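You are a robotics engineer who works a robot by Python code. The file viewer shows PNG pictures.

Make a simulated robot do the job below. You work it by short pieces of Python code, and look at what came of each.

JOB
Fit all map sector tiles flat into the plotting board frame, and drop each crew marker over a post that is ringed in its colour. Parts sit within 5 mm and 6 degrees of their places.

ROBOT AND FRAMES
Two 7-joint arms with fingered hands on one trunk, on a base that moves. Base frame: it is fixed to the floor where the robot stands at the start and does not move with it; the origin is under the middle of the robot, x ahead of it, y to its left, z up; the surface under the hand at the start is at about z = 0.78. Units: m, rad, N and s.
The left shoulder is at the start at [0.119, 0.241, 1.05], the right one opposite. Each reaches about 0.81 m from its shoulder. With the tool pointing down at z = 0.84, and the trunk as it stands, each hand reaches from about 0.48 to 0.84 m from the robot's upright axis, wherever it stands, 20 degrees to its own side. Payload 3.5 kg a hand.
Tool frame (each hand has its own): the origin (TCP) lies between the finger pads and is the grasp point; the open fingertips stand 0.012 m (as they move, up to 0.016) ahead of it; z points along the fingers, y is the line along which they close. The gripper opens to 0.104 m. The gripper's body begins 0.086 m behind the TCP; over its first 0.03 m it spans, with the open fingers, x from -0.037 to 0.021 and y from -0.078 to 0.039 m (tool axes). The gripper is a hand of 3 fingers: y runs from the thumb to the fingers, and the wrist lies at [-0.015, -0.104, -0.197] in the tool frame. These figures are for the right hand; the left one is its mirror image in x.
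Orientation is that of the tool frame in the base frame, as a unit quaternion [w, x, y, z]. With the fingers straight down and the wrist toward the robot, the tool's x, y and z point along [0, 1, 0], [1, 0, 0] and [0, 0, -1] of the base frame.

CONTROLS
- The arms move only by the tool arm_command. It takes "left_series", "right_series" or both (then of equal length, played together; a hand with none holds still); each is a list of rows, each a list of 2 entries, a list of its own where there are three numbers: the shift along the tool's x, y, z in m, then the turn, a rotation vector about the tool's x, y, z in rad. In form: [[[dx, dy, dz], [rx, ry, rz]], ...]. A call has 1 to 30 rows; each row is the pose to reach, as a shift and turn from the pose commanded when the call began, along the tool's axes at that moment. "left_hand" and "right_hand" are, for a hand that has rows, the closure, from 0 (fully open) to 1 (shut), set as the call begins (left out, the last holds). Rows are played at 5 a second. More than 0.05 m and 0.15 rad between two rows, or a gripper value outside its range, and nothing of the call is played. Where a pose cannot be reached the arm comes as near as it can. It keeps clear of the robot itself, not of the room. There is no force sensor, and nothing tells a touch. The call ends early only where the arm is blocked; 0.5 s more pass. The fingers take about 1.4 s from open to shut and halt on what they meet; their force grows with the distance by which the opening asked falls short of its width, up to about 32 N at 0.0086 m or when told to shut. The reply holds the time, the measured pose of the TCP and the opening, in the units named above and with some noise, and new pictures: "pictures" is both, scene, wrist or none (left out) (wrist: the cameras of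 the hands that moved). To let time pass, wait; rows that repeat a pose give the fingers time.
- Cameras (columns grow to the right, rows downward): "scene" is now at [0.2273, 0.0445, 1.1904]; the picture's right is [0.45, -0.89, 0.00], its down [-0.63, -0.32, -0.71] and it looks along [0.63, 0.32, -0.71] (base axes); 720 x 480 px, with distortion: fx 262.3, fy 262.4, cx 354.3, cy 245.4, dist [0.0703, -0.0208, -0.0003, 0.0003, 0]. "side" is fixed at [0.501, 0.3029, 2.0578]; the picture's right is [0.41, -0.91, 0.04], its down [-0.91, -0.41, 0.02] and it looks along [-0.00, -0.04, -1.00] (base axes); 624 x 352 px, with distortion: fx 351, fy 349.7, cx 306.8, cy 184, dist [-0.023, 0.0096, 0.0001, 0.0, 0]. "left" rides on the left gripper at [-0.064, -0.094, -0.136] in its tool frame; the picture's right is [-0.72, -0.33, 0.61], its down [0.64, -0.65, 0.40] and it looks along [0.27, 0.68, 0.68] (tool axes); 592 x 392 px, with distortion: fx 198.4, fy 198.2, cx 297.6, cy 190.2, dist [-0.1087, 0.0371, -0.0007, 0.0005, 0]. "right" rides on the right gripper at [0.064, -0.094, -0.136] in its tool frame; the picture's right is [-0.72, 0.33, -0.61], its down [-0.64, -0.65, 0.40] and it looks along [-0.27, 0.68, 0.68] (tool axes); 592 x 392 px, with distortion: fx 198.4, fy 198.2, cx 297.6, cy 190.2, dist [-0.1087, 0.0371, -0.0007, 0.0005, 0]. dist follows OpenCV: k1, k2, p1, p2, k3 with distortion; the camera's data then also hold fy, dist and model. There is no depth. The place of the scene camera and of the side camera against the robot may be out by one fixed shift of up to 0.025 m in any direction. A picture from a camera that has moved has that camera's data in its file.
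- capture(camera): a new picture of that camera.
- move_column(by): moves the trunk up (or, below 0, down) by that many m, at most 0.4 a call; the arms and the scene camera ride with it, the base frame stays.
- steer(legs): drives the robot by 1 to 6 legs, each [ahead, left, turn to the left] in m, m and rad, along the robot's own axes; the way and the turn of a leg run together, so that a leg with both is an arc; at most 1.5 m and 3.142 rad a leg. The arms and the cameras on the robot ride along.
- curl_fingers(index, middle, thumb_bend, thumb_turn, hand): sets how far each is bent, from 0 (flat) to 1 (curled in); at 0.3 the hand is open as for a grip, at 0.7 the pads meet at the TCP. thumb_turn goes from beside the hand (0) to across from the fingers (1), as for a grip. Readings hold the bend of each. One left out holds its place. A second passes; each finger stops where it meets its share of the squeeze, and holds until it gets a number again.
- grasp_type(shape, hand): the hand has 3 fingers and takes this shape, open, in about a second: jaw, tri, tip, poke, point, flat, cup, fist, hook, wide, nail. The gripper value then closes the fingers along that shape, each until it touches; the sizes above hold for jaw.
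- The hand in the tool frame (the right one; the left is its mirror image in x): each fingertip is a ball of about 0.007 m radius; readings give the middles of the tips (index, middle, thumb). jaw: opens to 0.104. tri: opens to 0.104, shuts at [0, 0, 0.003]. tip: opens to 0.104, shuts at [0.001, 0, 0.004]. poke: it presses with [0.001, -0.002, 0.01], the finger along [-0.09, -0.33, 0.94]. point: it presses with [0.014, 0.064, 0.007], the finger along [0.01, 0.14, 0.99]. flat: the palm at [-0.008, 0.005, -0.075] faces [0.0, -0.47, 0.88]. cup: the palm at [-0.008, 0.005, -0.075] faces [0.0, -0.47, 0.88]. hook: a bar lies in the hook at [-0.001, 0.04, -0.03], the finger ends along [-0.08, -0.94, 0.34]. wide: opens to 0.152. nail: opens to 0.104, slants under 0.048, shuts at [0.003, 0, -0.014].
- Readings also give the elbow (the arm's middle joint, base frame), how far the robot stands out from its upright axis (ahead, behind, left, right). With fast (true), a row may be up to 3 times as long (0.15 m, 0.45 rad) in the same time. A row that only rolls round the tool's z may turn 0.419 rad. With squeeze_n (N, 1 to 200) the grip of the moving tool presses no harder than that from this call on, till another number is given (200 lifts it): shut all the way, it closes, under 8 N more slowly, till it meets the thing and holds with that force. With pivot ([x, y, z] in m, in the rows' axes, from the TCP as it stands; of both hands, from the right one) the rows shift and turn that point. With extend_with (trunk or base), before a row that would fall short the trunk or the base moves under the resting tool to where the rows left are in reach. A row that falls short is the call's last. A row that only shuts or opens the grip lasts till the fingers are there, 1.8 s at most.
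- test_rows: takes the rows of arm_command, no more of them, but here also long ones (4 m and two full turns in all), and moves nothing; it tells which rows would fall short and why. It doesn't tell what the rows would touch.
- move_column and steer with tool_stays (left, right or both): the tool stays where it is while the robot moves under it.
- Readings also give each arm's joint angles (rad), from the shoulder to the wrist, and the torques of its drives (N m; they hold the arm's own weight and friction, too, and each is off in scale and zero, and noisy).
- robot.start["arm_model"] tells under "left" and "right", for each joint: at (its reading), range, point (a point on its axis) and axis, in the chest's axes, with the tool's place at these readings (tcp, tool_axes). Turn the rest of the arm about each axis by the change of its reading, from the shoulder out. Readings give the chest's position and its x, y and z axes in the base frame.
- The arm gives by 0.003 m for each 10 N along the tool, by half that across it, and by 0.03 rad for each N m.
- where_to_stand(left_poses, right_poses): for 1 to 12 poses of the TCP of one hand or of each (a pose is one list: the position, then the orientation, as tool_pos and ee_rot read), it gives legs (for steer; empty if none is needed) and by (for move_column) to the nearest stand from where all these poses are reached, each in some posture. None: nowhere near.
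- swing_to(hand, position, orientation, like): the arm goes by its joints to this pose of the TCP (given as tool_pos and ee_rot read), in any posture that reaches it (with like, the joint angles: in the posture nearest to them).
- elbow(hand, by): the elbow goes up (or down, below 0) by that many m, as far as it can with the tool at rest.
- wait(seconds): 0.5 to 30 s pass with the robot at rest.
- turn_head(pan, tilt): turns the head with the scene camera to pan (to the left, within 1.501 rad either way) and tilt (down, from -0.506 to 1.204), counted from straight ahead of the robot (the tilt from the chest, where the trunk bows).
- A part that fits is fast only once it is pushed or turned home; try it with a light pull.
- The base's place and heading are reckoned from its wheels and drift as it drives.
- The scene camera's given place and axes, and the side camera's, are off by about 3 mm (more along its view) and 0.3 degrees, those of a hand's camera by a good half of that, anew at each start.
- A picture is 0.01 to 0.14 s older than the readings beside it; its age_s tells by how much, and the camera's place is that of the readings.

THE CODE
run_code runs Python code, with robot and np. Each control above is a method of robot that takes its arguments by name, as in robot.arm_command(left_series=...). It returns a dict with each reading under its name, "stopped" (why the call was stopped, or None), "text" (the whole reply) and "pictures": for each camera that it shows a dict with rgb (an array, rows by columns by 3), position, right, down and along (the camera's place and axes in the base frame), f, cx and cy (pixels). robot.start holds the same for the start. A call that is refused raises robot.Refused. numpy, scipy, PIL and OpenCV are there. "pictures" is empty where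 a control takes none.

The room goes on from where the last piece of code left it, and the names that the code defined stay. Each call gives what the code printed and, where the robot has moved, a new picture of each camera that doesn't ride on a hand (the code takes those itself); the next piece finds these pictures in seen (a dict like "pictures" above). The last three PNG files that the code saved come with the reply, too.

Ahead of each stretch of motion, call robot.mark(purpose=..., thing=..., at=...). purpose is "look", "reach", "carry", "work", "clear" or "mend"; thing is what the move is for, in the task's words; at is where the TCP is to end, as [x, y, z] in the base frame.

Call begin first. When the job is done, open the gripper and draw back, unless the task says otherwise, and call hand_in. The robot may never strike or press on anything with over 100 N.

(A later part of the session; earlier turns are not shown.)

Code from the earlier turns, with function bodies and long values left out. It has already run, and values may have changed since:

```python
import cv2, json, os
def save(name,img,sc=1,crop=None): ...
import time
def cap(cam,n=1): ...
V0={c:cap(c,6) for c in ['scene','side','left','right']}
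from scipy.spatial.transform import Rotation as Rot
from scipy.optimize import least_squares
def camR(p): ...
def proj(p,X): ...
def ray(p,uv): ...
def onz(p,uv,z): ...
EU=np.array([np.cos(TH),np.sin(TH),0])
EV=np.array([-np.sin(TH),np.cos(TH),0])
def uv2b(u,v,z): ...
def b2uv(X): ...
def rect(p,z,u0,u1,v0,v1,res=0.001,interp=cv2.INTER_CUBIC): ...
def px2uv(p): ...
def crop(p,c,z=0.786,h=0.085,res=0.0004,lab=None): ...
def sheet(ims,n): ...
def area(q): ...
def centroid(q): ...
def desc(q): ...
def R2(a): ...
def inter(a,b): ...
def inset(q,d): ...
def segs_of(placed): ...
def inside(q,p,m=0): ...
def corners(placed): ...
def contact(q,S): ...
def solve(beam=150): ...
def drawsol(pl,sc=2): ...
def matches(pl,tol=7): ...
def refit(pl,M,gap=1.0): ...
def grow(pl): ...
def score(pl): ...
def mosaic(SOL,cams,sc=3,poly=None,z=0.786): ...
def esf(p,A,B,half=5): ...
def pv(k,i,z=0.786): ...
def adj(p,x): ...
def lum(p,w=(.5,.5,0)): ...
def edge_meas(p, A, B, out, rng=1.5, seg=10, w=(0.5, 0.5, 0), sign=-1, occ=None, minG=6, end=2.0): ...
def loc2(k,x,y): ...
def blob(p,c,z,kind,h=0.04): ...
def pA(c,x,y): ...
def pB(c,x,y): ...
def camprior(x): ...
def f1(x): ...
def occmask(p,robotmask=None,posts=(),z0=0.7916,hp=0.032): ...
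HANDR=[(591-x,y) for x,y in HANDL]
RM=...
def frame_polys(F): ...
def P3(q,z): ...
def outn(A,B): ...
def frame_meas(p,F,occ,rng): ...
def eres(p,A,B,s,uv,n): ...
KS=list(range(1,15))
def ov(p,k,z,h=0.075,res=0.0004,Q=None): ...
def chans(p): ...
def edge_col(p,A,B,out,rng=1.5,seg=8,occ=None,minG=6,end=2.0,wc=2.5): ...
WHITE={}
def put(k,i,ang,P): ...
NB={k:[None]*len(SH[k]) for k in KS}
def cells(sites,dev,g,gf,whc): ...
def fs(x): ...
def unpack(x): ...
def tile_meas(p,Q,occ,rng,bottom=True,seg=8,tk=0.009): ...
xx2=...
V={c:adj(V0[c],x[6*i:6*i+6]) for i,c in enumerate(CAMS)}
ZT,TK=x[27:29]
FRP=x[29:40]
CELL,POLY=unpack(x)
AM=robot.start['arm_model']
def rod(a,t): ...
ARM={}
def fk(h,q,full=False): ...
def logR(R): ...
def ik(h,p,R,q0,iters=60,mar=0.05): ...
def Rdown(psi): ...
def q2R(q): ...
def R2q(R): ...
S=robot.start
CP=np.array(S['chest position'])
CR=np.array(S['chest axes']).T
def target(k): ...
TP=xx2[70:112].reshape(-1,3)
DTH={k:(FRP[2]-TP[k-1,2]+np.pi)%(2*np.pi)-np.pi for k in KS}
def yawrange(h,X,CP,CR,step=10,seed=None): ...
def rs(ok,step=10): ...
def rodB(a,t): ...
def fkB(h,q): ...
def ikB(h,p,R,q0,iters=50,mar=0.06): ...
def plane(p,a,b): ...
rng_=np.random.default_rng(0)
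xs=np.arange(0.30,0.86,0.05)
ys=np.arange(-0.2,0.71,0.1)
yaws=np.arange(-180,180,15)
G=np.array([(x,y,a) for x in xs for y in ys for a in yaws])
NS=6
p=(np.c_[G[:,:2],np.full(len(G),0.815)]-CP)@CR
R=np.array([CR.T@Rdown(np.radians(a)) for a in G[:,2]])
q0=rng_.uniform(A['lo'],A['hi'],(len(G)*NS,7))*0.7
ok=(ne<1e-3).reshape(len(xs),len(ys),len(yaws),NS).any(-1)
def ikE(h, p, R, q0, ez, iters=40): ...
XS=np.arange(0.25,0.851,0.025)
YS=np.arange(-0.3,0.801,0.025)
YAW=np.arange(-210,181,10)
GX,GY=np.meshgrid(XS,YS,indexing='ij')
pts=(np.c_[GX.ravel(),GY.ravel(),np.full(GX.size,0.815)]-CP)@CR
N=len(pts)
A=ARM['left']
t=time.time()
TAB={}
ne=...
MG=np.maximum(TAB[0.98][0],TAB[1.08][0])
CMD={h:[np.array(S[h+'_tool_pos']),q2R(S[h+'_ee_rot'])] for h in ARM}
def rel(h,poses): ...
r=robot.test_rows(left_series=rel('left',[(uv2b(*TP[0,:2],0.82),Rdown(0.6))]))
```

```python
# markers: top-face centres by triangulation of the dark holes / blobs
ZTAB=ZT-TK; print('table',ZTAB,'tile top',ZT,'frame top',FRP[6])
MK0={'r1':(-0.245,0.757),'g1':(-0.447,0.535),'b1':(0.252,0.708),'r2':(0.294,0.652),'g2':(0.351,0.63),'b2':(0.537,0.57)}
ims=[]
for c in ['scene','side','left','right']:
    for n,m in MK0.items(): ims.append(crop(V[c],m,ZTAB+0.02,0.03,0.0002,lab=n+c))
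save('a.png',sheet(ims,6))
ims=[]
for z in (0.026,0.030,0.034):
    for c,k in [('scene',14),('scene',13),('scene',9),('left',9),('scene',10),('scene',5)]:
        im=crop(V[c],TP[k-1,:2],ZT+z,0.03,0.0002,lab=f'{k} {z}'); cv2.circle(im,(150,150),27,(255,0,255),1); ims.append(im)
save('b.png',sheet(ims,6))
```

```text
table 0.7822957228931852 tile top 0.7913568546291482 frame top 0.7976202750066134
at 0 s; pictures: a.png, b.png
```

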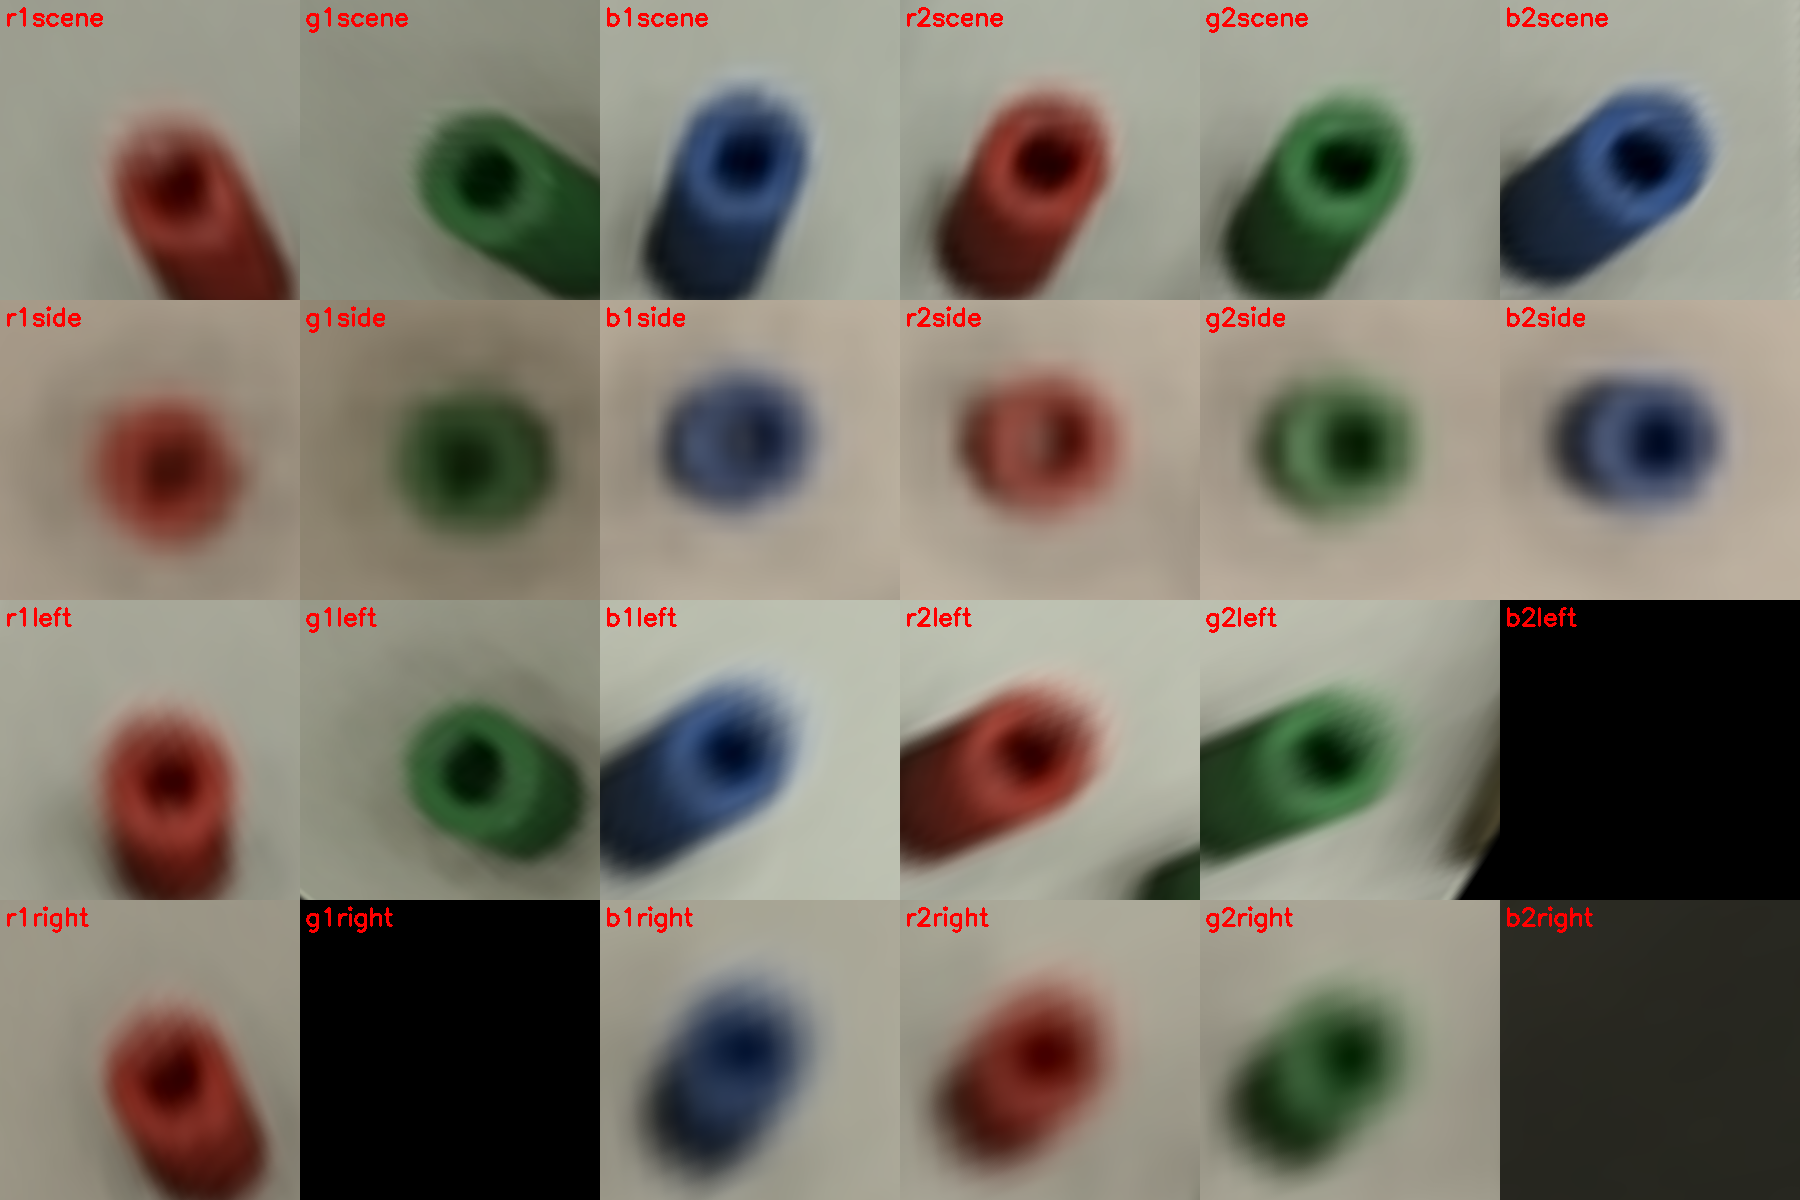

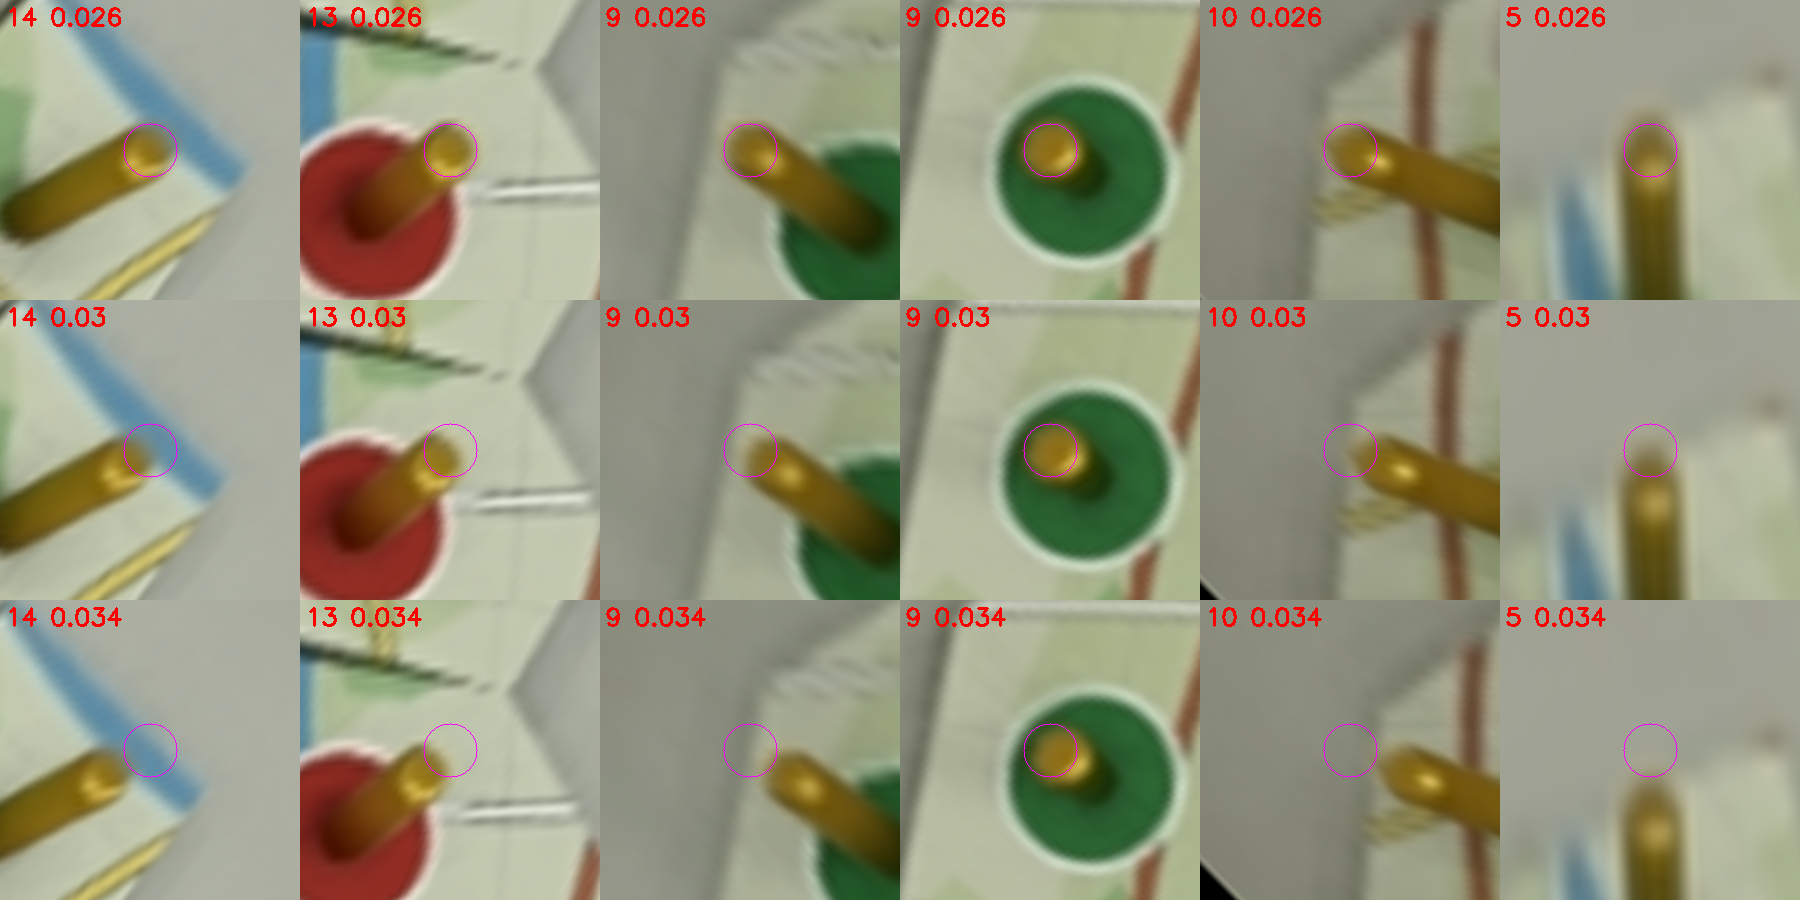

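```python
MK={'r1':np.array((-0.2406,0.753)),'g1':np.array((-0.444,0.532)),'b1':np.array((0.252,0.7106)),'r2':np.array((0.295,0.6534)),'g2':np.array((0.3516,0.6314)),'b2':np.array((0.5374,0.5714))}
from scipy.interpolate import RegularGridInterpolator as RGI
def lookup(h,uv,stand):
    # margin over YAW (robot frame, for that hand), with wall test
    u0,v0,hd=stand; X=(uv2b(*uv,0)-uv2b(u0,v0,0))[:2]@R2(hd); sg=1 if h=='left' else -1
    i=(X[0]-XS[0])/0.025; j=(sg*X[1]-YS[0])/0.025
    if not(0<=i<len(XS)-1 and 0<=j<len(YS)-1): return np.full(len(YAW),-1.)
    i0,j0=int(i),int(j); a,b=i-i0,j-j0; w=np.array([[(1-a)*(1-b),(1-a)*b],[a*(1-b),a*b]]); best=np.full(len(YAW),-1.)
    for ez in TAB:
        mg=(TAB[ez][0][:,i0:i0+2,j0:j0+2]*w).sum((1,2)); el=(TAB[ez][2][:,i0:i0+2,j0:j0+2]*w[None,:,:,None]).sum((1,2))
        e=np.c_[el[:,0],sg*el[:,1]]@R2(hd).T; eu=e@EU[:2]+u0; mg=np.where(eu<-0.49,-1,mg); best=np.maximum(best,mg)
    return best
def bestpair(h,a,b,dth,s1,s2=None):
    s2=s2 or s1; m1=lookup(h,a,s1); m2=lookup(h,b,s2); sg=1 if h=='left' else -1; best=(-1,None,None)
    pen=lambda y: 0.004*np.maximum(0,np.abs(y+10)-70)
    if dth is None:
        c1=np.minimum(m1,0.4)-pen(YAW); c2=np.minimum(m2,0.4)-pen(YAW); return (min(c1.max(),c2.max()),sg*YAW[c1.argmax()],sg*YAW[c2.argmax()])
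    for d in (np.degrees(dth),np.degrees(dth)+360,np.degrees(dth)-360):
        if abs(d)>200: continue
        y2=YAW+sg*(d-np.degrees(s2[2]-s1[2])); c=np.minimum(np.minimum(m1,0.4)-pen(YAW),np.minimum(np.interp(y2,YAW,m2,-1,-1),0.4)-pen(y2)); i=c.argmax()
        if c[i]>best[0]: best=(c[i],sg*YAW[i],sg*y2[i])
    return best
STD=[(u,v,np.radians(hd)) for u in np.arange(-0.25,0.36,0.05) for v in np.arange(-0.1,0.125,0.04) for hd in range(-20,71,10)]
SC=np.array([[max(bestpair(h,TP[k-1,:2],target(k),DTH[k],s)[0] for h in ARM) for k in KS] for s in STD])
print('here',{k:[(h[0],round(b[0],2),b[1]) for h in ARM for b in [bestpair(h,TP[k-1,:2],target(k),DTH[k],(0,0,0))] if b[0]>0] for k in KS})
print('best each',SC.max(0).round(2))
here=np.array([max(bestpair(h,TP[k-1,:2],target(k),DTH[k],(0,0,0))[0] for h in ARM) for k in KS])
res=[]
for i in range(len(STD)):
    m=np.maximum(np.maximum(SC,SC[i]),here); sc=m.min(1)+0.3*m.mean(1); j=sc.argmax(); res.append((sc[j],i,j))
res.sort(reverse=True)
for sc,i,j in res[:12:2]:
    print(round(sc,2),np.round([STD[i][0],STD[i][1],np.degrees(STD[i][2])],2),np.round([STD[j][0],STD[j][1],np.degrees(STD[j][2])],2)); print('  ',SC[i].round(2)); print('  ',SC[j].round(2))
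print(here.round(2))
```

```text
here {1: [], 2: [], 3: [('l', np.float64(0.4), np.int64(20))], 4: [('l', np.float64(0.3), np.int64(-20))], 5: [('l', np.float64(0.4), np.int64(-40))], 6: [], 7: [], 8: [('l', np.float64(0.4), np.int64(-30))], 9: [('l', np.float64(0.2), np.int64(-30))], 10: [], 11: [], 12: [('r', np.float64(0.14), np.int64(-20))], 13: [('l', np.float64(0.4), np.int64(-80)), ('r', np.float64(0.38), np.int64(-20))], 14: []}
best each [0.37 0.4  0.4  0.4  0.4  0.31 0.4  0.4  0.4  0.4  0.4  0.4  0.4  0.4 ]
0.43 [ 0.15  0.02 60.  ] [ -0.2    0.06 -10.  ]
   [-1.   -1.   -1.   -0.66  0.4   0.31  0.32 -0.23  0.35  0.4   0.4   0.17 -1.   -1.  ]
   [ 0.37  0.4   0.02  0.4   0.4  -1.   -1.   -0.04 -0.44 -1.   -1.    0.4   0.4   0.4 ]
0.43 [ -0.25   0.06 -10.  ] [ 0.15  0.02 60.  ]
   [ 0.36  0.4  -0.22  0.36  0.39 -1.   -1.   -0.15  0.01 -1.   -1.    0.4   0.4   0.4 ]
   [-1.   -1.   -1.   -0.66  0.4   0.31  0.32 -0.23  0.35  0.4   0.4   0.17 -1.   -1.  ]
0.43 [-0.15  0.1   0.  ] [ 0.15  0.02 60.  ]
   [ 0.37  0.4   0.08  0.4   0.4  -1.   -1.   -0.16 -0.08 -1.    0.31  0.33  0.22  0.39]
   [-1.   -1.   -1.   -0.66  0.4   0.31  0.32 -0.23  0.35  0.4   0.4   0.17 -1.   -1.  ]
0.42 [-0.1  0.1  0. ] [ 0.15  0.02 60.  ]
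   [ 0.37  0.38  0.25  0.4   0.4  -0.23 -1.    0.08 -0.63 -1.    0.27  0.33  0.18  0.32]
   [-1.   -1.   -1.   -0.66  0.4   0.31  0.32 -0.23  0.35  0.4   0.4   0.17 -1.   -1.  ]
0.41 [-0.2  0.1  0. ] [ 0.15  0.02 60.  ]
   [ 0.36  0.4  -0.18  0.26  0.34 -1.   -1.   -0.03  0.09 -1.    0.28  0.3   0.29  0.33]
   [-1.   -1.   -1.   -0.66  0.4   0.31  0.32 -0.23  0.35  0.4   0.4   0.17 -1.   -1.  ]
0.4 [ -0.15   0.1  -10.  ] [ 0.15  0.02 60.  ]
   [ 0.37  0.39  0.11  0.4   0.4   0.01 -1.   -0.11 -1.   -1.   -0.1   0.4   0.34  0.29]
   [-1.   -1.   -1.   -0.66  0.4   0.31  0.32 -0.23  0.35  0.4   0.4   0.17 -1.   -1.  ]
[-1.   -1.    0.4   0.3   0.4  -1.   -1.    0.4   0.2  -1.   -1.    0.14  0.4  -0.17]
at 0 s; pictures: none, as the robot has not moved
```

```python
LAST=dict(S); LOG=[]
def yawof(R): return np.arctan2(R[1,1],R[0,1])
def slerpR(Ra,Rb,t): return Rot.from_rotvec(Rot.from_matrix(Rb@Ra.T).as_rotvec()*t).as_matrix()@Ra
def Rz(a): return Rot.from_rotvec([0,0,a]).as_matrix()
def arc(p0,R0,p1,R1,ztop,dpsi=None,r0=0.03,r1=0.03,vmax=0.04,slow0=0.3,slow1=0.2,via=None):
    # up, over and down with rounded corners; the turn runs along the level part
    p0=np.array(p0,float);p1=np.array(p1,float)
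    a=np.array([*p0[:2],max(ztop,p0[2])]); b=np.array([*p1[:2],max(ztop,p1[2])])
    K=[p0]+([a] if a[2]-p0[2]>1e-4 else [])+([np.array(v,float) for v in via] if via else [])+([b] if b[2]-p1[2]>1e-4 else [])+[p1]
    pts=[K[0]]
    for i in range(1,len(K)-1):
        u=K[i-1]-K[i]; v=K[i+1]-K[i]; lu,lv=np.linalg.norm(u),np.linalg.norm(v)
        vu=abs(u[2])>0.99*lu; vv=abs(v[2])>0.99*lv
        ru=min(r0,lu) if vu else min(0.08,lu*0.5); rv=min(r1,lv) if vv else min(0.08,lv*0.5)
        A_=K[i]+u/lu*ru; B_=K[i]+v/lv*rv
        pts+=list(np.linspace(pts[-1],A_,30)[1:]); t=np.linspace(0,1,30)[1:,None]; pts+=list((1-t)**2*A_+2*t*(1-t)*K[i]+t*t*B_)
    pts+=list(np.linspace(pts[-1],K[-1],40)[1:]); pts=np.array(pts)
    hs=np.r_[0,np.cumsum(np.linalg.norm(np.diff(pts[:,:2],axis=0),axis=1))]; al=np.r_[0,np.cumsum(np.linalg.norm(np.diff(pts,axis=0),axis=1))]
    f=hs/hs[-1] if hs[-1]>0.02 else al/max(al[-1],1e-9)
    if dpsi is None: dpsi=(yawof(R1)-yawof(R0)+np.pi)%(2*np.pi)-np.pi
    Rb=Rz(-dpsi)@R1; tot=abs(dpsi)+np.linalg.norm(Rot.from_matrix(Rb@R0.T).as_rotvec())
    ds=np.maximum(np.diff(al)/vmax,np.diff(f)*tot/0.135); s=np.r_[0,np.cumsum(ds)]; mid=(s[1:]+s[:-1])/2
    sp=np.minimum(1,np.minimum(np.sqrt(slow0**2+0.5*mid),np.sqrt(slow1**2+0.4*(s[-1]-mid)))); T=np.r_[0,np.cumsum(ds/sp)]
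    n=max(1,int(np.ceil(T[-1]))); out=[]
    for t in np.arange(1,n+1)*T[-1]/n:
        p=np.array([np.interp(t,T,pts[:,i]) for i in range(3)]); ff=np.interp(t,T,f); out.append((p,Rz(dpsi*ff)@slerpR(R0,Rb,ff)))
    out[-1]=(p1,R1); return out
def state(r,h):
    return np.array(r[h+'_tool_pos']),q2R(r[h+'_ee_rot'])
def report(r,h):
    p,R=state(r,h); e=Rot.from_matrix(R@CMD[h][1].T).as_rotvec()
    print(h,'t',r['time_s'],'stop',r['stopped'],'err mm',((p-CMD[h][0])*1000).round(1),'deg',np.degrees(e).round(2),'gap',r[h+'_finger_gap'],'elbow',r[h+'_elbow'],'q',r[h+'_joint angles'],'chest',r['chest position'])
def run(h,poses,hand=None,sq=None,other=None,quiet=False):
    global LAST
    nch=int(np.ceil(len(poses)/30)); o='left' if h=='right' else 'right'
    for idx in np.array_split(np.arange(len(poses)),nch):
        ch=[poses[i] for i in idx]; kw={h+'_series':rel(h,ch)}
        if other is not None: oc=[other[min(i,len(other)-1)] for i in idx]; kw[o+'_series']=rel(o,oc)
        if hand is not None: kw[h+'_hand']=hand
        if sq is not None: kw['squeeze_n']=sq
        r=robot.arm_command(**kw); LAST=r; LOG.append((h,ch[-1],{k:v for k,v in r.items() if k!='pictures'}))
        CMD[h]=[ch[-1][0].copy(),ch[-1][1].copy()]
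        if other is not None: CMD[o]=[oc[-1][0].copy(),oc[-1][1].copy()]
        if not quiet or r['stopped']: report(r,h)
        if r['stopped'] or 'short' in r['text']:
            print(r['text']); CMD[h]=list(state(r,h)); raise RuntimeError('stopped')
    return r
def test(h,poses):
    idx=np.unique(np.linspace(0,len(poses)-1,min(30,len(poses))).round().astype(int))
    return robot.test_rows(**{h+'_series':rel(h,[poses[i] for i in idx])})['text'].split('\n')[0]
ZG=0.019; ZB=0.006
def chain(h,items,ztop=0.875):
    p,R=CMD[h]; out=[]
    for (a,b,psi,d) in items:
        p1=uv2b(*a,ZT+ZG); R1=Rdown(psi); out+=arc(p,R,p1,R1,ztop); p2=uv2b(*b,ZT+ZG+ZB); R2_=Rdown(psi+d); out+=arc(p1,R1,p2,R2_,ztop,dpsi=d); p,R=p2,R2_
    return out
for y in (-20,-35,-50): print(13,y,test('right',chain('right',[(TP[12,:2],target(13),np.radians(y),DTH[13])])))
for k,ys in [(4,(-20,-40)),(9,(-30,0,20)),(3,(20,)),(8,(-30,-60)),(5,(-30,-40))]:
    for y in ys: print(k,y,test('left',chain('left',[(TP[k-1,:2],target(k),np.radians(y),DTH[k])])))
```

```text
13 -20 right hand would fall short: row 27, 28, 29, 30 (row 27: joint 7 at its end (1 is at the shoulder); short by 0.012 m and 0.087 rad; another posture of the arm reaches the last pose; with extend_with the robot looks for a place from which the rows are in reach)
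13 -35 every row is in reach
13 -50 every row is in reach
4 -20 left hand would fall short: row 26, 27, 28, 29, 30 (row 26: joint 1, 2 at its end (1 is at the shoulder); short by 0.02 m and 0.017 rad; another posture of the arm reaches the last pose; with extend_with the robot looks for a place from which the rows are in reach)
4 -40 left hand would fall short: row 11, 12, 13, 14, 27, 28, 29, 30 (row 11: joint 1, 5 at its end (1 is at the shoulder); short by 0.008 m and 0.0 rad; another posture of the arm reaches the last pose; with extend_with the robot looks for a place from which the rows are in reach)
9 -30 every row is in reach
9 0 every row is in reach
9 20 left hand would fall short: row 5, 6, 7, 8, 9, 10, 11, 12, 13, 14 (row 5: joint 4 at its end (1 is at the shoulder); short by 0.013 m and 0.017 rad; another posture of the arm reaches the last pose; with extend_with the robot looks for a place from which the rows are in reach)
3 20 every row is in reach
8 -30 every row is in reach
8 -60 every row is in reach
5 -30 left hand would fall short: row 25, 26, 27 (row 25: joint 1, 2 at its end (1 is at the shoulder); short by 0.01 m and 0.035 rad; another posture of the arm reaches the last pose; with extend_with the robot looks for a place from which the rows are in reach)
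5 -40 every row is in reach
at 0 s; pictures: scene, side
```

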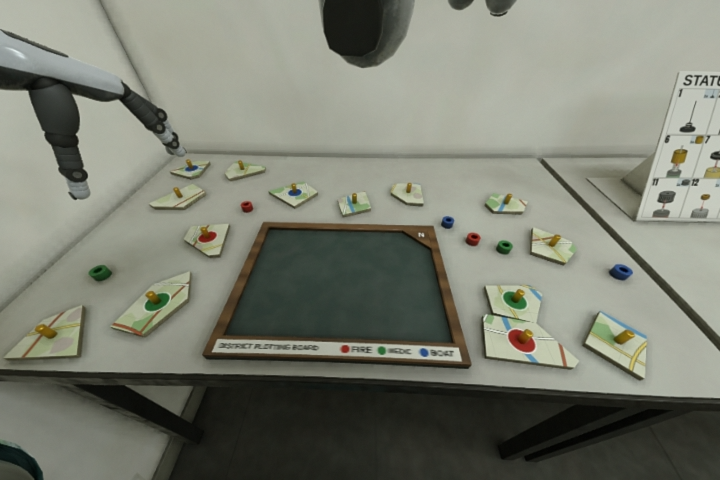

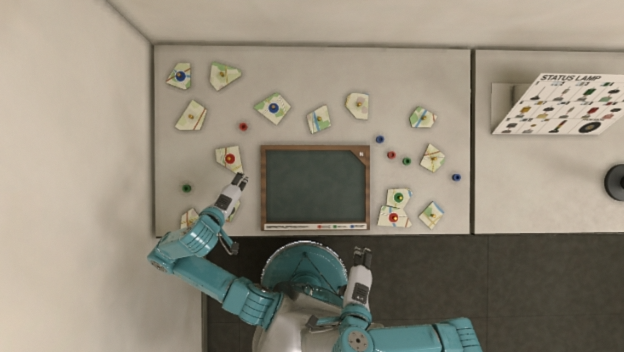

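```python
MIR=np.array([1,1,1,1,1,1,1.])
ql=np.array([1.46,0.9,-1.25,2.14,0.78,-1.45,1.18]); pL,RL=fk('left',ql); Mi=np.diag([1,-1,1.]); best=None
import itertools
for sg in itertools.product([1,-1],repeat=4):
    m=np.array([1,1,sg[0],1,sg[1],sg[2],sg[3]]); p,R=fk('right',ql*m); e=np.linalg.norm(p-Mi@pL)+np.abs(R-Mi@RL@np.diag([-1,1,1.])).sum()
    if best is None or e<best[0]: best=(e,m)
print(best); MIR=best[1]
def natural(h,p,R,ez=1.03,seed=None):
    q0=np.array([1.3,0.9,-1.2,1.8,0.8,-1.2,1.0])*(1 if h=='left' else MIR) if seed is None else np.array(seed,float)
    q,ne=ikE(h,(CR.T@(p-CP))[None],(CR.T@R)[None],q0[None].copy(),ez,80); return q[0],ne[0]
def simswing(h,qa,qb):
    for t in np.linspace(0,1,7):
        p,R,ps,ax=fk(h,qa+(qb-qa)*t,True); f=lambda x:(lambda X:np.r_[b2uv(X),X[2]].round(3))(CP+CR@x)
        print(round(t,2),'tcp',f(p),'wrist',f(ps[5]),'elbow',f(ps[3]))
pH=uv2b(*TP[12,:2],0.86); 
for y in (-30,):
    q,ne=natural('right',pH,Rdown(np.radians(y))); print(q,ne); simswing('right',np.array(S['right_joint angles']),q)
    q2,ne=natural('right',uv2b(*target(13),0.82),Rdown(np.radians(y)+DTH[13]),seed=q); print(q2,ne)
q,ne=natural('left',uv2b(*TP[3,:2],0.86),Rdown(np.radians(-20))); print(q,ne); simswing('left',np.array(S['left_joint angles']),q)
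q2,ne=natural('left',uv2b(*target(4),0.82),Rdown(np.radians(-20)+DTH[4]),seed=q); print(q2,ne)
```

```text
(np.float64(0.0012536397267841838), array([1, 1, 1, 1, 1, 1, 1]))
[ 1.7688  0.4362 -1.4604  2.0799  0.9596 -1.9985  2.0031] 2.4473025365697403e-06
0.0 tcp [0.08  0.336 1.189] wrist [0.051 0.235 1.387] elbow [0.309 0.195 1.286]
0.17 tcp [-0.044  0.317  1.176] wrist [0.09  0.281 1.351] elbow [0.346 0.219 1.255]
0.33 tcp [-0.091  0.332  1.258] wrist [0.127 0.319 1.304] elbow [0.38  0.237 1.216]
0.5 tcp [-0.036  0.442  1.298] wrist [0.16  0.346 1.248] elbow [0.41  0.247 1.172]
0.67 tcp [0.077 0.555 1.199] wrist [0.188 0.361 1.186] elbow [0.437 0.249 1.125]
0.83 tcp [0.197 0.556 1.009] wrist [0.211 0.363 1.121] elbow [0.46  0.242 1.077]
1.0 tcp [0.304 0.424 0.86 ] wrist [0.228 0.351 1.057] elbow [0.478 0.227 1.03 ]
[ 1.7857  0.2058 -1.5866  1.4169  1.4399 -0.8891  0.1181] 5.390579435074373e-07
[ 1.7043  0.8954 -1.2041  0.8418  1.6198 -1.1109 -0.4849] 3.4044280247580826e-07
0.0 tcp [-0.23   0.518  1.025] wrist [-0.287  0.429  1.222] elbow [-0.437  0.342  1.002]
0.17 tcp [-0.211  0.567  1.003] wrist [-0.311  0.506  1.194] elbow [-0.421  0.362  0.98 ]
0.33 tcp [-0.183  0.62   0.972] wrist [-0.311  0.58   1.151] elbow [-0.399  0.388  0.966]
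0.5 tcp [-0.148  0.671  0.935] wrist [-0.29   0.644  1.105] elbow [-0.371  0.417  0.964]
0.67 tcp [-0.117  0.719  0.896] wrist [-0.257  0.694  1.069] elbow [-0.341  0.445  0.974]
0.83 tcp [-0.108  0.767  0.865] wrist [-0.228  0.732  1.05 ] elbow [-0.311  0.47   0.996]
1.0 tcp [-0.134  0.822  0.86 ] wrist [-0.218  0.758  1.057] elbow [-0.284  0.487  1.03 ]
[ 1.7886  0.3121 -1.6321  2.1368  0.9143 -1.867   2.0564] 4.684773650561048e-07
at 0 s; pictures: none, as the robot has not moved
```

```python
def margin(h,q): A=ARM[h]; m=np.minimum(q-A['lo'],A['hi']-q); return m.min(),m.argmin()+1
for y in (-50,-30,-10,0,10,20):
    for ez in (0.97,1.05,1.13):
        q,ne=natural('right',uv2b(*TP[12,:2],0.81),Rdown(np.radians(y)),ez); q1,ne=natural('right',uv2b(*TP[12,:2],0.92),Rdown(np.radians(y)),ez,seed=q)
        q2,ne2=natural('right',uv2b(*target(13),0.82),Rdown(np.radians(y)+DTH[13]),ez,seed=q)
        print(y,ez,np.round(margin('right',q1),2),np.round(margin('right',q),2),np.round(margin('right',q2),2),round(ne2,4),q.round(2),q2.round(2))
```

```text
-50 0.97 [-0.54  6.  ] [-0.18  6.  ] [0.57 2.  ] 0.0 [ 1.56  0.32 -1.41  1.92  0.83 -2.19  2.24] [ 1.56  0.17 -1.3   1.53  0.94 -1.21  0.55]
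-50 1.05 [-0.27  6.  ] [0.08 6.  ] [0.59 2.  ] 0.0 [ 1.87  0.32 -1.73  1.92  1.12 -1.93  2.43] [ 1.86  0.19 -1.69  1.53  1.17 -0.93  0.73]
-50 1.13 [0.03 6.  ] [0.38 6.  ] [0.47 3.  ] 0.0 [ 2.16  0.23 -2.05  1.92  1.35 -1.62  2.54] [ 2.17  0.09 -2.09  1.53  1.4  -0.6   0.87]
-30 0.97 [-0.36  6.  ] [-0.02  6.  ] [0.57 2.  ] 0.0 [ 1.55  0.43 -1.41  2.07  0.74 -2.02  1.93] [ 1.55  0.17 -1.25  1.42  1.2  -1.13  0.05]
-30 1.05 [-0.11  6.  ] [0.22 6.  ] [0.6 2. ] 0.0 [ 1.87  0.43 -1.74  2.07  0.97 -1.79  2.15] [ 1.86  0.2  -1.7   1.42  1.52 -0.81  0.13]
-30 1.13 [0.18 6.  ] [0.44 4.  ] [0.42 3.  ] 0.0 [ 2.17  0.33 -2.05  2.07  1.15 -1.51  2.3 ] [ 2.17  0.09 -2.15  1.42  2.   -0.47  0.02]
-10 0.97 [-0.14  6.  ] [0.21 6.  ] [0.51 2.  ] 0.0 [ 1.53  0.56 -1.39  2.17  0.69 -1.8   1.61] [ 1.55  0.11 -1.18  1.22  1.45 -1.2  -0.49]
-10 1.05 [0.11 6.  ] [0.35 4.  ] [0.55 2.  ] 0.0 [ 1.87  0.56 -1.75  2.17  0.86 -1.59  1.83] [ 1.86  0.15 -1.71  1.22  1.94 -0.87 -0.54]
-10 1.13 [0.36 4.  ] [0.35 4.  ] [-1.09  3.  ] 0.0 [ 2.19  0.46 -2.08  2.17  0.98 -1.33  2.03] [ 2.34 -0.81 -3.65  1.22  1.67  1.18  1.29]
0 0.97 [-0.02  6.  ] [0.32 4.  ] [0.45 2.  ] 0.0 [ 1.52  0.62 -1.37  2.19  0.7  -1.67  1.44] [ 1.54  0.05 -1.12  1.09  1.51 -1.3  -0.74]
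0 1.05 [0.24 6.  ] [0.32 4.  ] [0.5 2. ] 0.0 [ 1.87  0.62 -1.75  2.19  0.83 -1.46  1.66] [ 1.86  0.1  -1.72  1.09  2.12 -0.96 -0.83]
0 1.13 [0.34 4.  ] [0.32 4.  ] [-1.  3.] 0.0 [ 2.2   0.52 -2.11  2.19  0.92 -1.22  1.87] [ 2.3  -0.71 -3.56  1.09  1.49  1.21  1.23]
10 0.97 [0.1 6. ] [0.31 4.  ] [0.36 2.  ] 0.0 [ 1.5   0.68 -1.35  2.21  0.73 -1.54  1.26] [ 1.53 -0.05 -1.    0.93  1.49 -1.44 -0.98]
10 1.05 [0.32 4.  ] [0.31 4.  ] [0.42 2.  ] 0.0 [ 1.87  0.68 -1.75  2.21  0.83 -1.32  1.48] [ 1.87  0.02 -1.74  0.93  2.26 -1.09 -1.1 ]
10 1.13 [0.32 4.  ] [0.31 4.  ] [-0.72  3.  ] 0.0 [ 2.21  0.58 -2.13  2.21  0.89 -1.08  1.7 ] [ 2.27 -0.53 -3.29  0.93  1.11  1.18  1.23]
20 0.97 [0.22 6.  ] [0.31 4.  ] [0.2 2. ] 0.0 [ 1.49  0.73 -1.32  2.2   0.79 -1.41  1.07] [ 1.5  -0.2  -0.71  0.73  1.24 -1.65 -1.25]
20 1.05 [0.33 4.  ] [0.31 4.  ] [0.32 2.  ] 0.0 [ 1.87  0.74 -1.75  2.2   0.86 -1.18  1.28] [ 1.87 -0.08 -1.8   0.73  2.39 -1.24 -1.35]
20 1.13 [0.33 4.  ] [0.31 4.  ] [-0.46  3.  ] 0.0001 [ 2.23  0.63 -2.16  2.2   0.88 -0.94  1.52] [ 2.17 -0.4  -3.02  0.73  0.7   1.23  1.29]
at 0 s; pictures: none, as the robot has not moved
```

```python
psi=np.radians(-10); pH=uv2b(*TP[12,:2],0.92); q,ne=natural('right',pH,Rdown(psi),1.06); print(q)
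robot.mark(purpose='reach',thing='map sector tile 13 (red ring, east edge)',at=[float(x) for x in uv2b(*TP[12,:2],ZT+ZG)])
r=robot.swing_to(hand='right',position=[float(x) for x in pH],orientation=[float(x) for x in R2q(Rdown(psi))],like=[float(x) for x in q])
CMD['right']=[pH,Rdown(psi)]; LAST=r; print(r['text']); report(r,'right')
v=cap('right',2); save('a.png',v['rgb'],2.5)
```

```text
[ 1.8624  0.5454 -1.338   2.1509  1.0517 -1.8594  1.6314]
time_s: 5.1
left_tool_pos: [0.378, 0.4228, 1.0245]
left_ee_rot: [0.0, 0.709, 0.705, -0.001]
left_finger_gap: 0.1037
left_shape: jaw
left_bend: [0.3, 0.3, 0.3, 0.97]
left_fingertips: [[-0.0063, 0.0583, 0.0028], [0.0108, 0.0589, 0.0042], [-0.0001, -0.0588, 0.0021]]
left_joint angles: [0.239, 1.339, 0.99, 2.243, 1.607, -1.904, 0.501]
left_joint torques: [2.37, 11.47, 4.07, -1.24, -0.29, 0.67, 0.0]
left_elbow: [0.1335, 0.5407, 1.0007]
right_tool_pos: [0.5106, -0.1036, 0.9197]
right_ee_rot: [-0.001, 0.767, 0.642, -0.001]
right_finger_gap: 0.1037
right_shape: jaw
right_bend: [0.3, 0.3, 0.3, 0.97]
right_fingertips: [[0.0057, 0.0577, 0.003], [-0.0111, 0.0583, 0.0044], [0.0006, -0.0587, 0.0016]]
right_joint angles: [1.841, 0.539, -1.306, 2.154, 1.045, -1.888, 1.621]
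right_joint torques: [11.99, -0.67, 6.0, -0.4, -0.35, -0.08, 0.06]
right_elbow: [0.3923, -0.3698, 1.0533]
trunk travel left (down, up): [-0.15, 0.604]
robot x, y, heading: [0.0016, -0.0019, -0.002]
stands out: [0.586, 0.24, 0.606, 0.437]
chest position: [0.101, -0.0008, 1.0534]
chest axes: [[0.9598, 0.0, -0.2807], [0.0, 1.0, 0.0], [0.2807, 0.0, 0.9598]]
head pan, tilt: [0.466, 0.785]
right t 5.1 stop None err mm [-0.8 -0.8 -0.3] deg [ 0.01  0.16 -0.14] gap 0.1037 elbow [0.3923, -0.3698, 1.0533] q [1.841, 0.539, -1.306, 2.154, 1.045, -1.888, 1.621] chest [0.101, -0.0008, 1.0534]
at 5 s; pictures: scene, side, a.png
```

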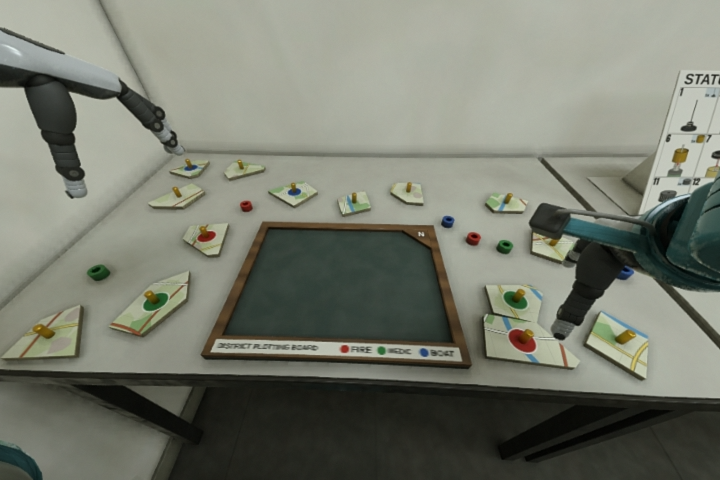

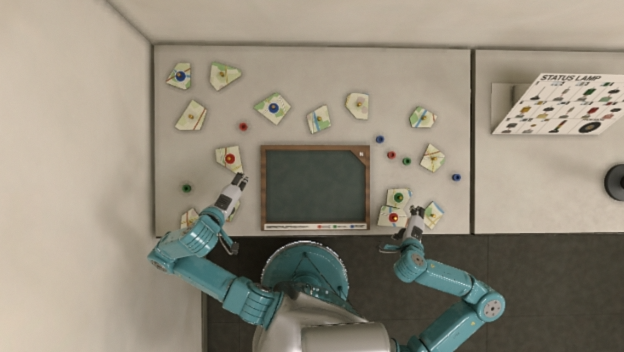

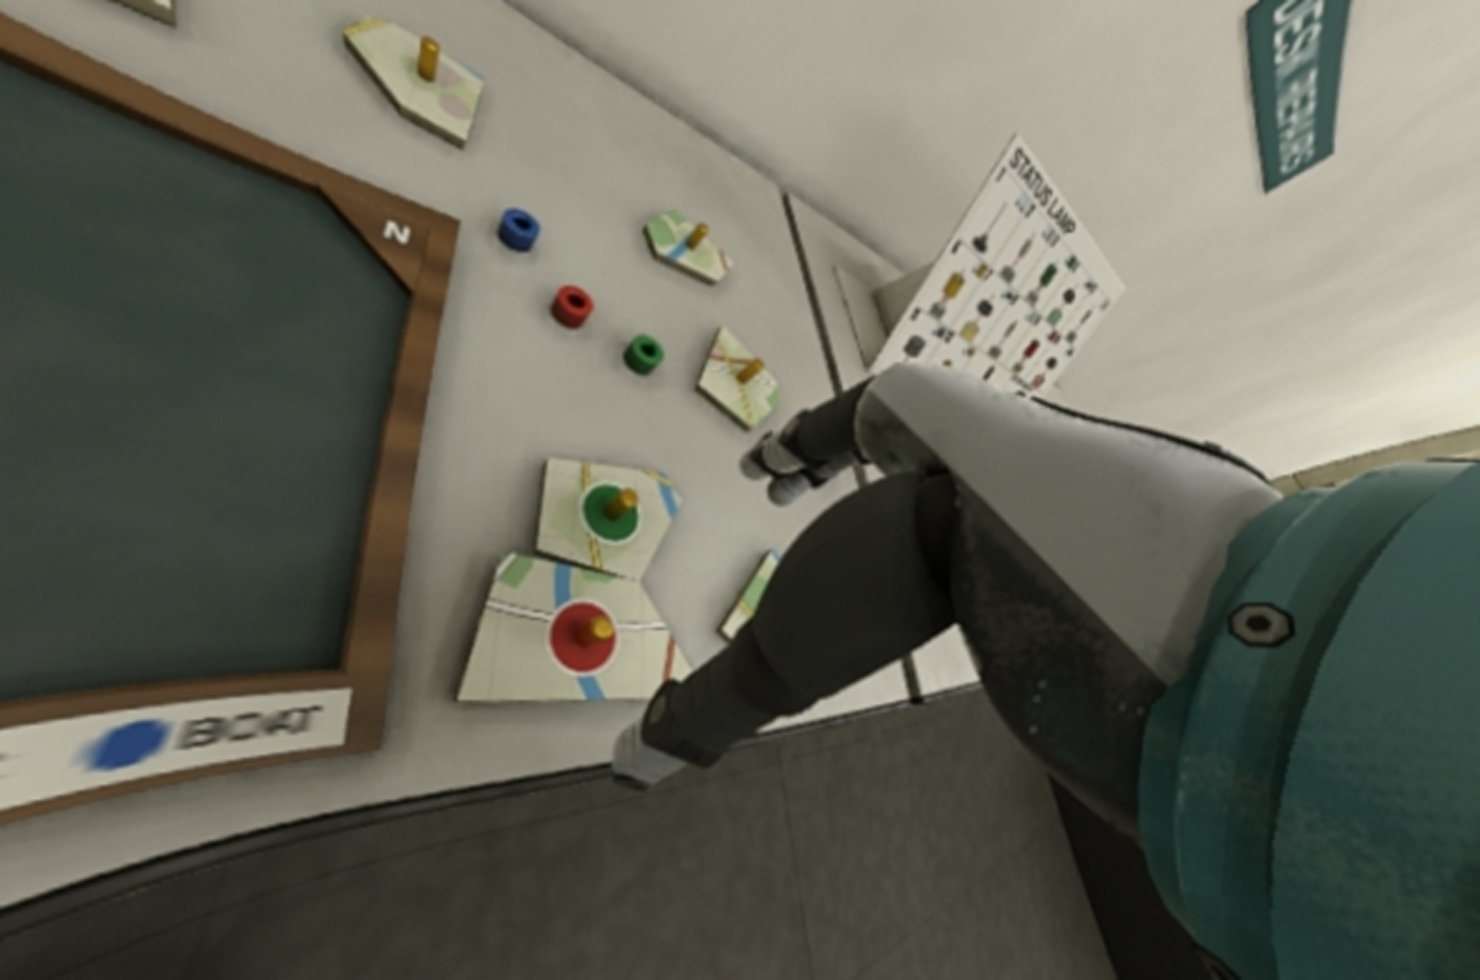

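```python
BU=np.stack([EU,EV,[0,0,1.]],1)   # uv axes -> base
LOC={k:CELL[k]-centroid(CELL[k]) for k in KS}
WT={k:np.array([TP[k-1,0],TP[k-1,1],ZT,TP[k-1,2],0,0]) for k in KS}
PLACED=set()
def tR(w): return BU@Rot.from_rotvec([w[4],w[5],0]).as_matrix()@Rz(w[3])
def tP(w): return BU@w[:3]
def tverts(k,w,dz=0,loc=None): L=(LOC if loc is None else loc)[k]; return np.c_[L,np.full(len(L),dz)]@tR(w).T+tP(w)
def hull_mask(m,p,X,grow=2):
    if ((X-p['position'])@p['along']).min()<0.03: return
    uv=proj(p,X)
    if np.abs(uv).max()>3000: return
    hl=cv2.convexHull(uv.round().astype(np.int32)); cv2.fillPoly(m,[hl],1); cv2.polylines(m,[hl],True,1,2*grow+1)
CIRC=np.stack([np.cos(np.linspace(0,2*np.pi,16,endpoint=False)),np.sin(np.linspace(0,2*np.pi,16,endpoint=False)),np.zeros(16)],1)
def infov(p,X):
    c=(X-p['position'])@camR(p).T; return (c[:,2]>0.03)&(np.hypot(c[:,0],c[:,1])<2.1*c[:,2])
def occl(p,rm,poses,held=None):
    m=np.zeros(p['rgb'].shape[:2],np.uint8)
    for k,w in poses.items():
        X=np.vstack([CIRC*0.006,CIRC*0.006+[0,0,0.026]])@tR(w).T+tP(w); hull_mask(m,p,X)
    for poly in rm or []: cv2.fillPoly(m,[np.array(poly,np.int32)],1)
    m2=m.copy()
    if held: hull_mask(m2,p,np.vstack([tverts(held,poses[held]),tverts(held,poses[held],-TK)]),3)
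    return m,m2
def measure(p,poses,rm,rng,held=None,use=None):
    m,m2=occl(p,rm,poses,held); rows=[]
    inn,out=frame_polys(FRP); I=P3(inn,FRP[6]); O=P3(out,FRP[6])
    # frame edges in short pieces, so that parts out of view drop out
    for typ,Q in (('fi',I),('fo',O)):
        for i in range(len(Q)):
            A,B=Q[i],Q[(i+1)%len(Q)]; o=outn(A,B)*(-1 if typ=='fi' else 1); n=max(1,int(np.linalg.norm(B-A)/0.04))
            for j in range(n):
                a,b=A+(B-A)*j/n,A+(B-A)*(j+1)/n
                if not infov(p,np.array([a,b])).all(): continue
                if typ=='fi':
                    near=any(np.min(np.linalg.norm(np.linspace(tverts(k,poses[k])[e],tverts(k,poses[k])[(e+1)%len(NB[k])],12)[:,None,:2]-np.linspace(a,b,6)[None,:,:2],axis=-1))<0.008 for k in PLACED for e in range(len(NB[k])) if NB[k][e]==-1-i)
                    if near: continue
                    vis=(p['position']-A)@o>0.05*(p['position'][2]-FRP[6])
                    ms=edge_meas(p,a,b,o,rng,seg=16,w=(1,0,0) if vis else (1.5,-1.5,0),occ=m2,minG=3,end=1)
                elif (p['position']-A)@o<0: ms=edge_meas(p,a,b,o,rng,seg=16,w=(0,.5,.5),sign=1,occ=m2,end=1)
                else: ms=[]
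                for x in ms: rows.append((0,typ,i,(j+x[0])/n)+x[1:])
    for k,w in poses.items():
        if use is not None and k not in use: continue
        Q=tverts(k,w)
        if not infov(p,Q).all(): continue
        for x in tile_meas(p,Q,m if k==held else m2,rng,bottom=(k not in PLACED and k!=held),tk=TK):
            if (k,x[1]) in ((12,0),(13,3)) and k!=held and k not in PLACED and abs(WT[13][0]-0.304)<0.01 and abs(WT[12][0]-0.323)<0.01: continue
            rows.append((k,)+x)
    return rows
def pack(rows):
    G={}
    for r in rows: G.setdefault((r[0],r[1]),[]).append(r)
    return {key:(np.array([r[2] for r in g]),np.array([r[3] for r in g]),np.array([r[4] for r in g]),np.array([r[5] for r in g]),np.array([0.12*np.sqrt(1+(15/r[6])**2) for r in g])) for key,g in G.items()}
def resid(p,G,poses,F=None,loc=None,tk=None):
    F=FRP if F is None else F; tk=TK if tk is None else tk; inn,out=frame_polys(F); X=[];U=[];N=[];Sg=[]
    for (k,typ),(i,s,uv,n,sg) in G.items():
        Q=P3(inn,F[6]) if typ=='fi' else P3(out,F[6]) if typ=='fo' else tverts(k,poses[k],0 if typ=='t' else -tk,loc)
        A=Q[i];B=Q[(i+1)%len(Q)]; X.append(A+(B-A)*s[:,None]); U.append(uv);N.append(n);Sg.append(sg)
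    if not X: return np.zeros(0)
    return ((proj(p,np.vstack(X))-np.vstack(U))*np.vstack(N)).sum(1)/np.concatenate(Sg)
def fit_view(p0,rm,free={},held=None,x0=None,sig=(0.003,0.005),rngs=(4,2.5,1.5,1.0),use=None,verbose=True):
    # free: {tile: six prior sigmas}; returns camera correction, poses
    fk_=list(free); x=np.r_[np.zeros(6) if x0 is None else x0,np.zeros(6*len(fk_))]; xp=x.copy()
    sg=np.r_[[sig[0]]*3,[sig[1]]*3,np.concatenate([free[k] for k in fk_]) if fk_ else []]
    def poses(x): d=dict(WT); d.update({k:WT[k]+x[6+6*i:12+6*i] for i,k in enumerate(fk_)}); return d
    for rng in rngs:
        rows=measure(adj(p0,x[:6]),poses(x),rm,rng,held,use); G=pack(rows)
        s=least_squares(lambda x:np.r_[resid(adj(p0,x[:6]),G,poses(x)),(x-xp)/sg],x,loss='soft_l1',x_scale=np.minimum(sg,0.003),max_nfev=30); x=s.x
    cov=np.linalg.inv(s.jac.T@s.jac)
    if verbose: print('n',len(rows),'med',round(np.median(np.abs(s.fun[:len(rows)])),2),'cam mm',(x[:3]*1000).round(1),'deg',np.degrees(x[3:6]).round(2))
    return dict(p0=p0,p=adj(p0,x[:6]),x=x[:6],poses=poses(x),rows=rows,G=G,rm=rm,held=held,sd=np.sqrt(np.diag(cov)))
def draw(f,sc=2.5,crop_=None,extra=None):
    p=f['p']; im=cv2.resize(p['rgb'],None,fx=sc,fy=sc,interpolation=cv2.INTER_CUBIC); T=lambda uv:(((uv+0.5)*sc-0.5)*16).round().astype(np.int32)
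    inn,out=frame_polys(FRP)
    for Q,col in [(P3(inn,FRP[6]),(0,255,255))]+[(tverts(k,w),(255,0,255)) for k,w in f['poses'].items()]+(extra or []):
        for i in range(len(Q)):
            X=np.linspace(Q[i],Q[(i+1)%len(Q)],20); X=X[infov(p,X)]
            if len(X)>1: cv2.polylines(im,[T(proj(p,X))],False,col,1,cv2.LINE_AA,4)
    for r in f['rows']: cv2.circle(im,tuple(T(r[4]).tolist()),24,(255,255,0) if r[1]!='b' else (255,0,0),-1,cv2.LINE_AA,4)
    if crop_: im=im[int(crop_[1]*sc):int(crop_[3]*sc),int(crop_[0]*sc):int(crop_[2]*sc)]
    return im
def hcap(c,n=3):
    p=cap(c,n); p['white']=WHITE[c]; p['cam']=c
    if c in ARM: p['tool']=state(LAST,c)
    return p
v=hcap('right'); f=fit_view(v,[HANDR]); VIEWS=[f]; save('a.png',draw(f))
d=onz(v,proj(f['p'],tP(WT[13])),ZT)-tP(WT[13]); print('raw camera sees post base off by',d*1000)
vs=hcap('scene'); fs_=fit_view(vs,RM['scene']+[[(525,200),(720,170),(720,300),(620,290),(575,342),(548,335),(575,265),(525,230)]],x0=xx2[:6]); VIEWS.append(fs_)
```

```text
n 143 med 0.93 cam mm [ 0.  -0.8  1. ] deg [-0.14 -0.12  0.03]
raw camera sees post base off by [-1.0106  1.7988  0.    ]
n 306 med 0.57 cam mm [-5.8 -4.5  2.5] deg [ 0.3  -0.12 -0.01]
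at 5 s; pictures: a.png
```

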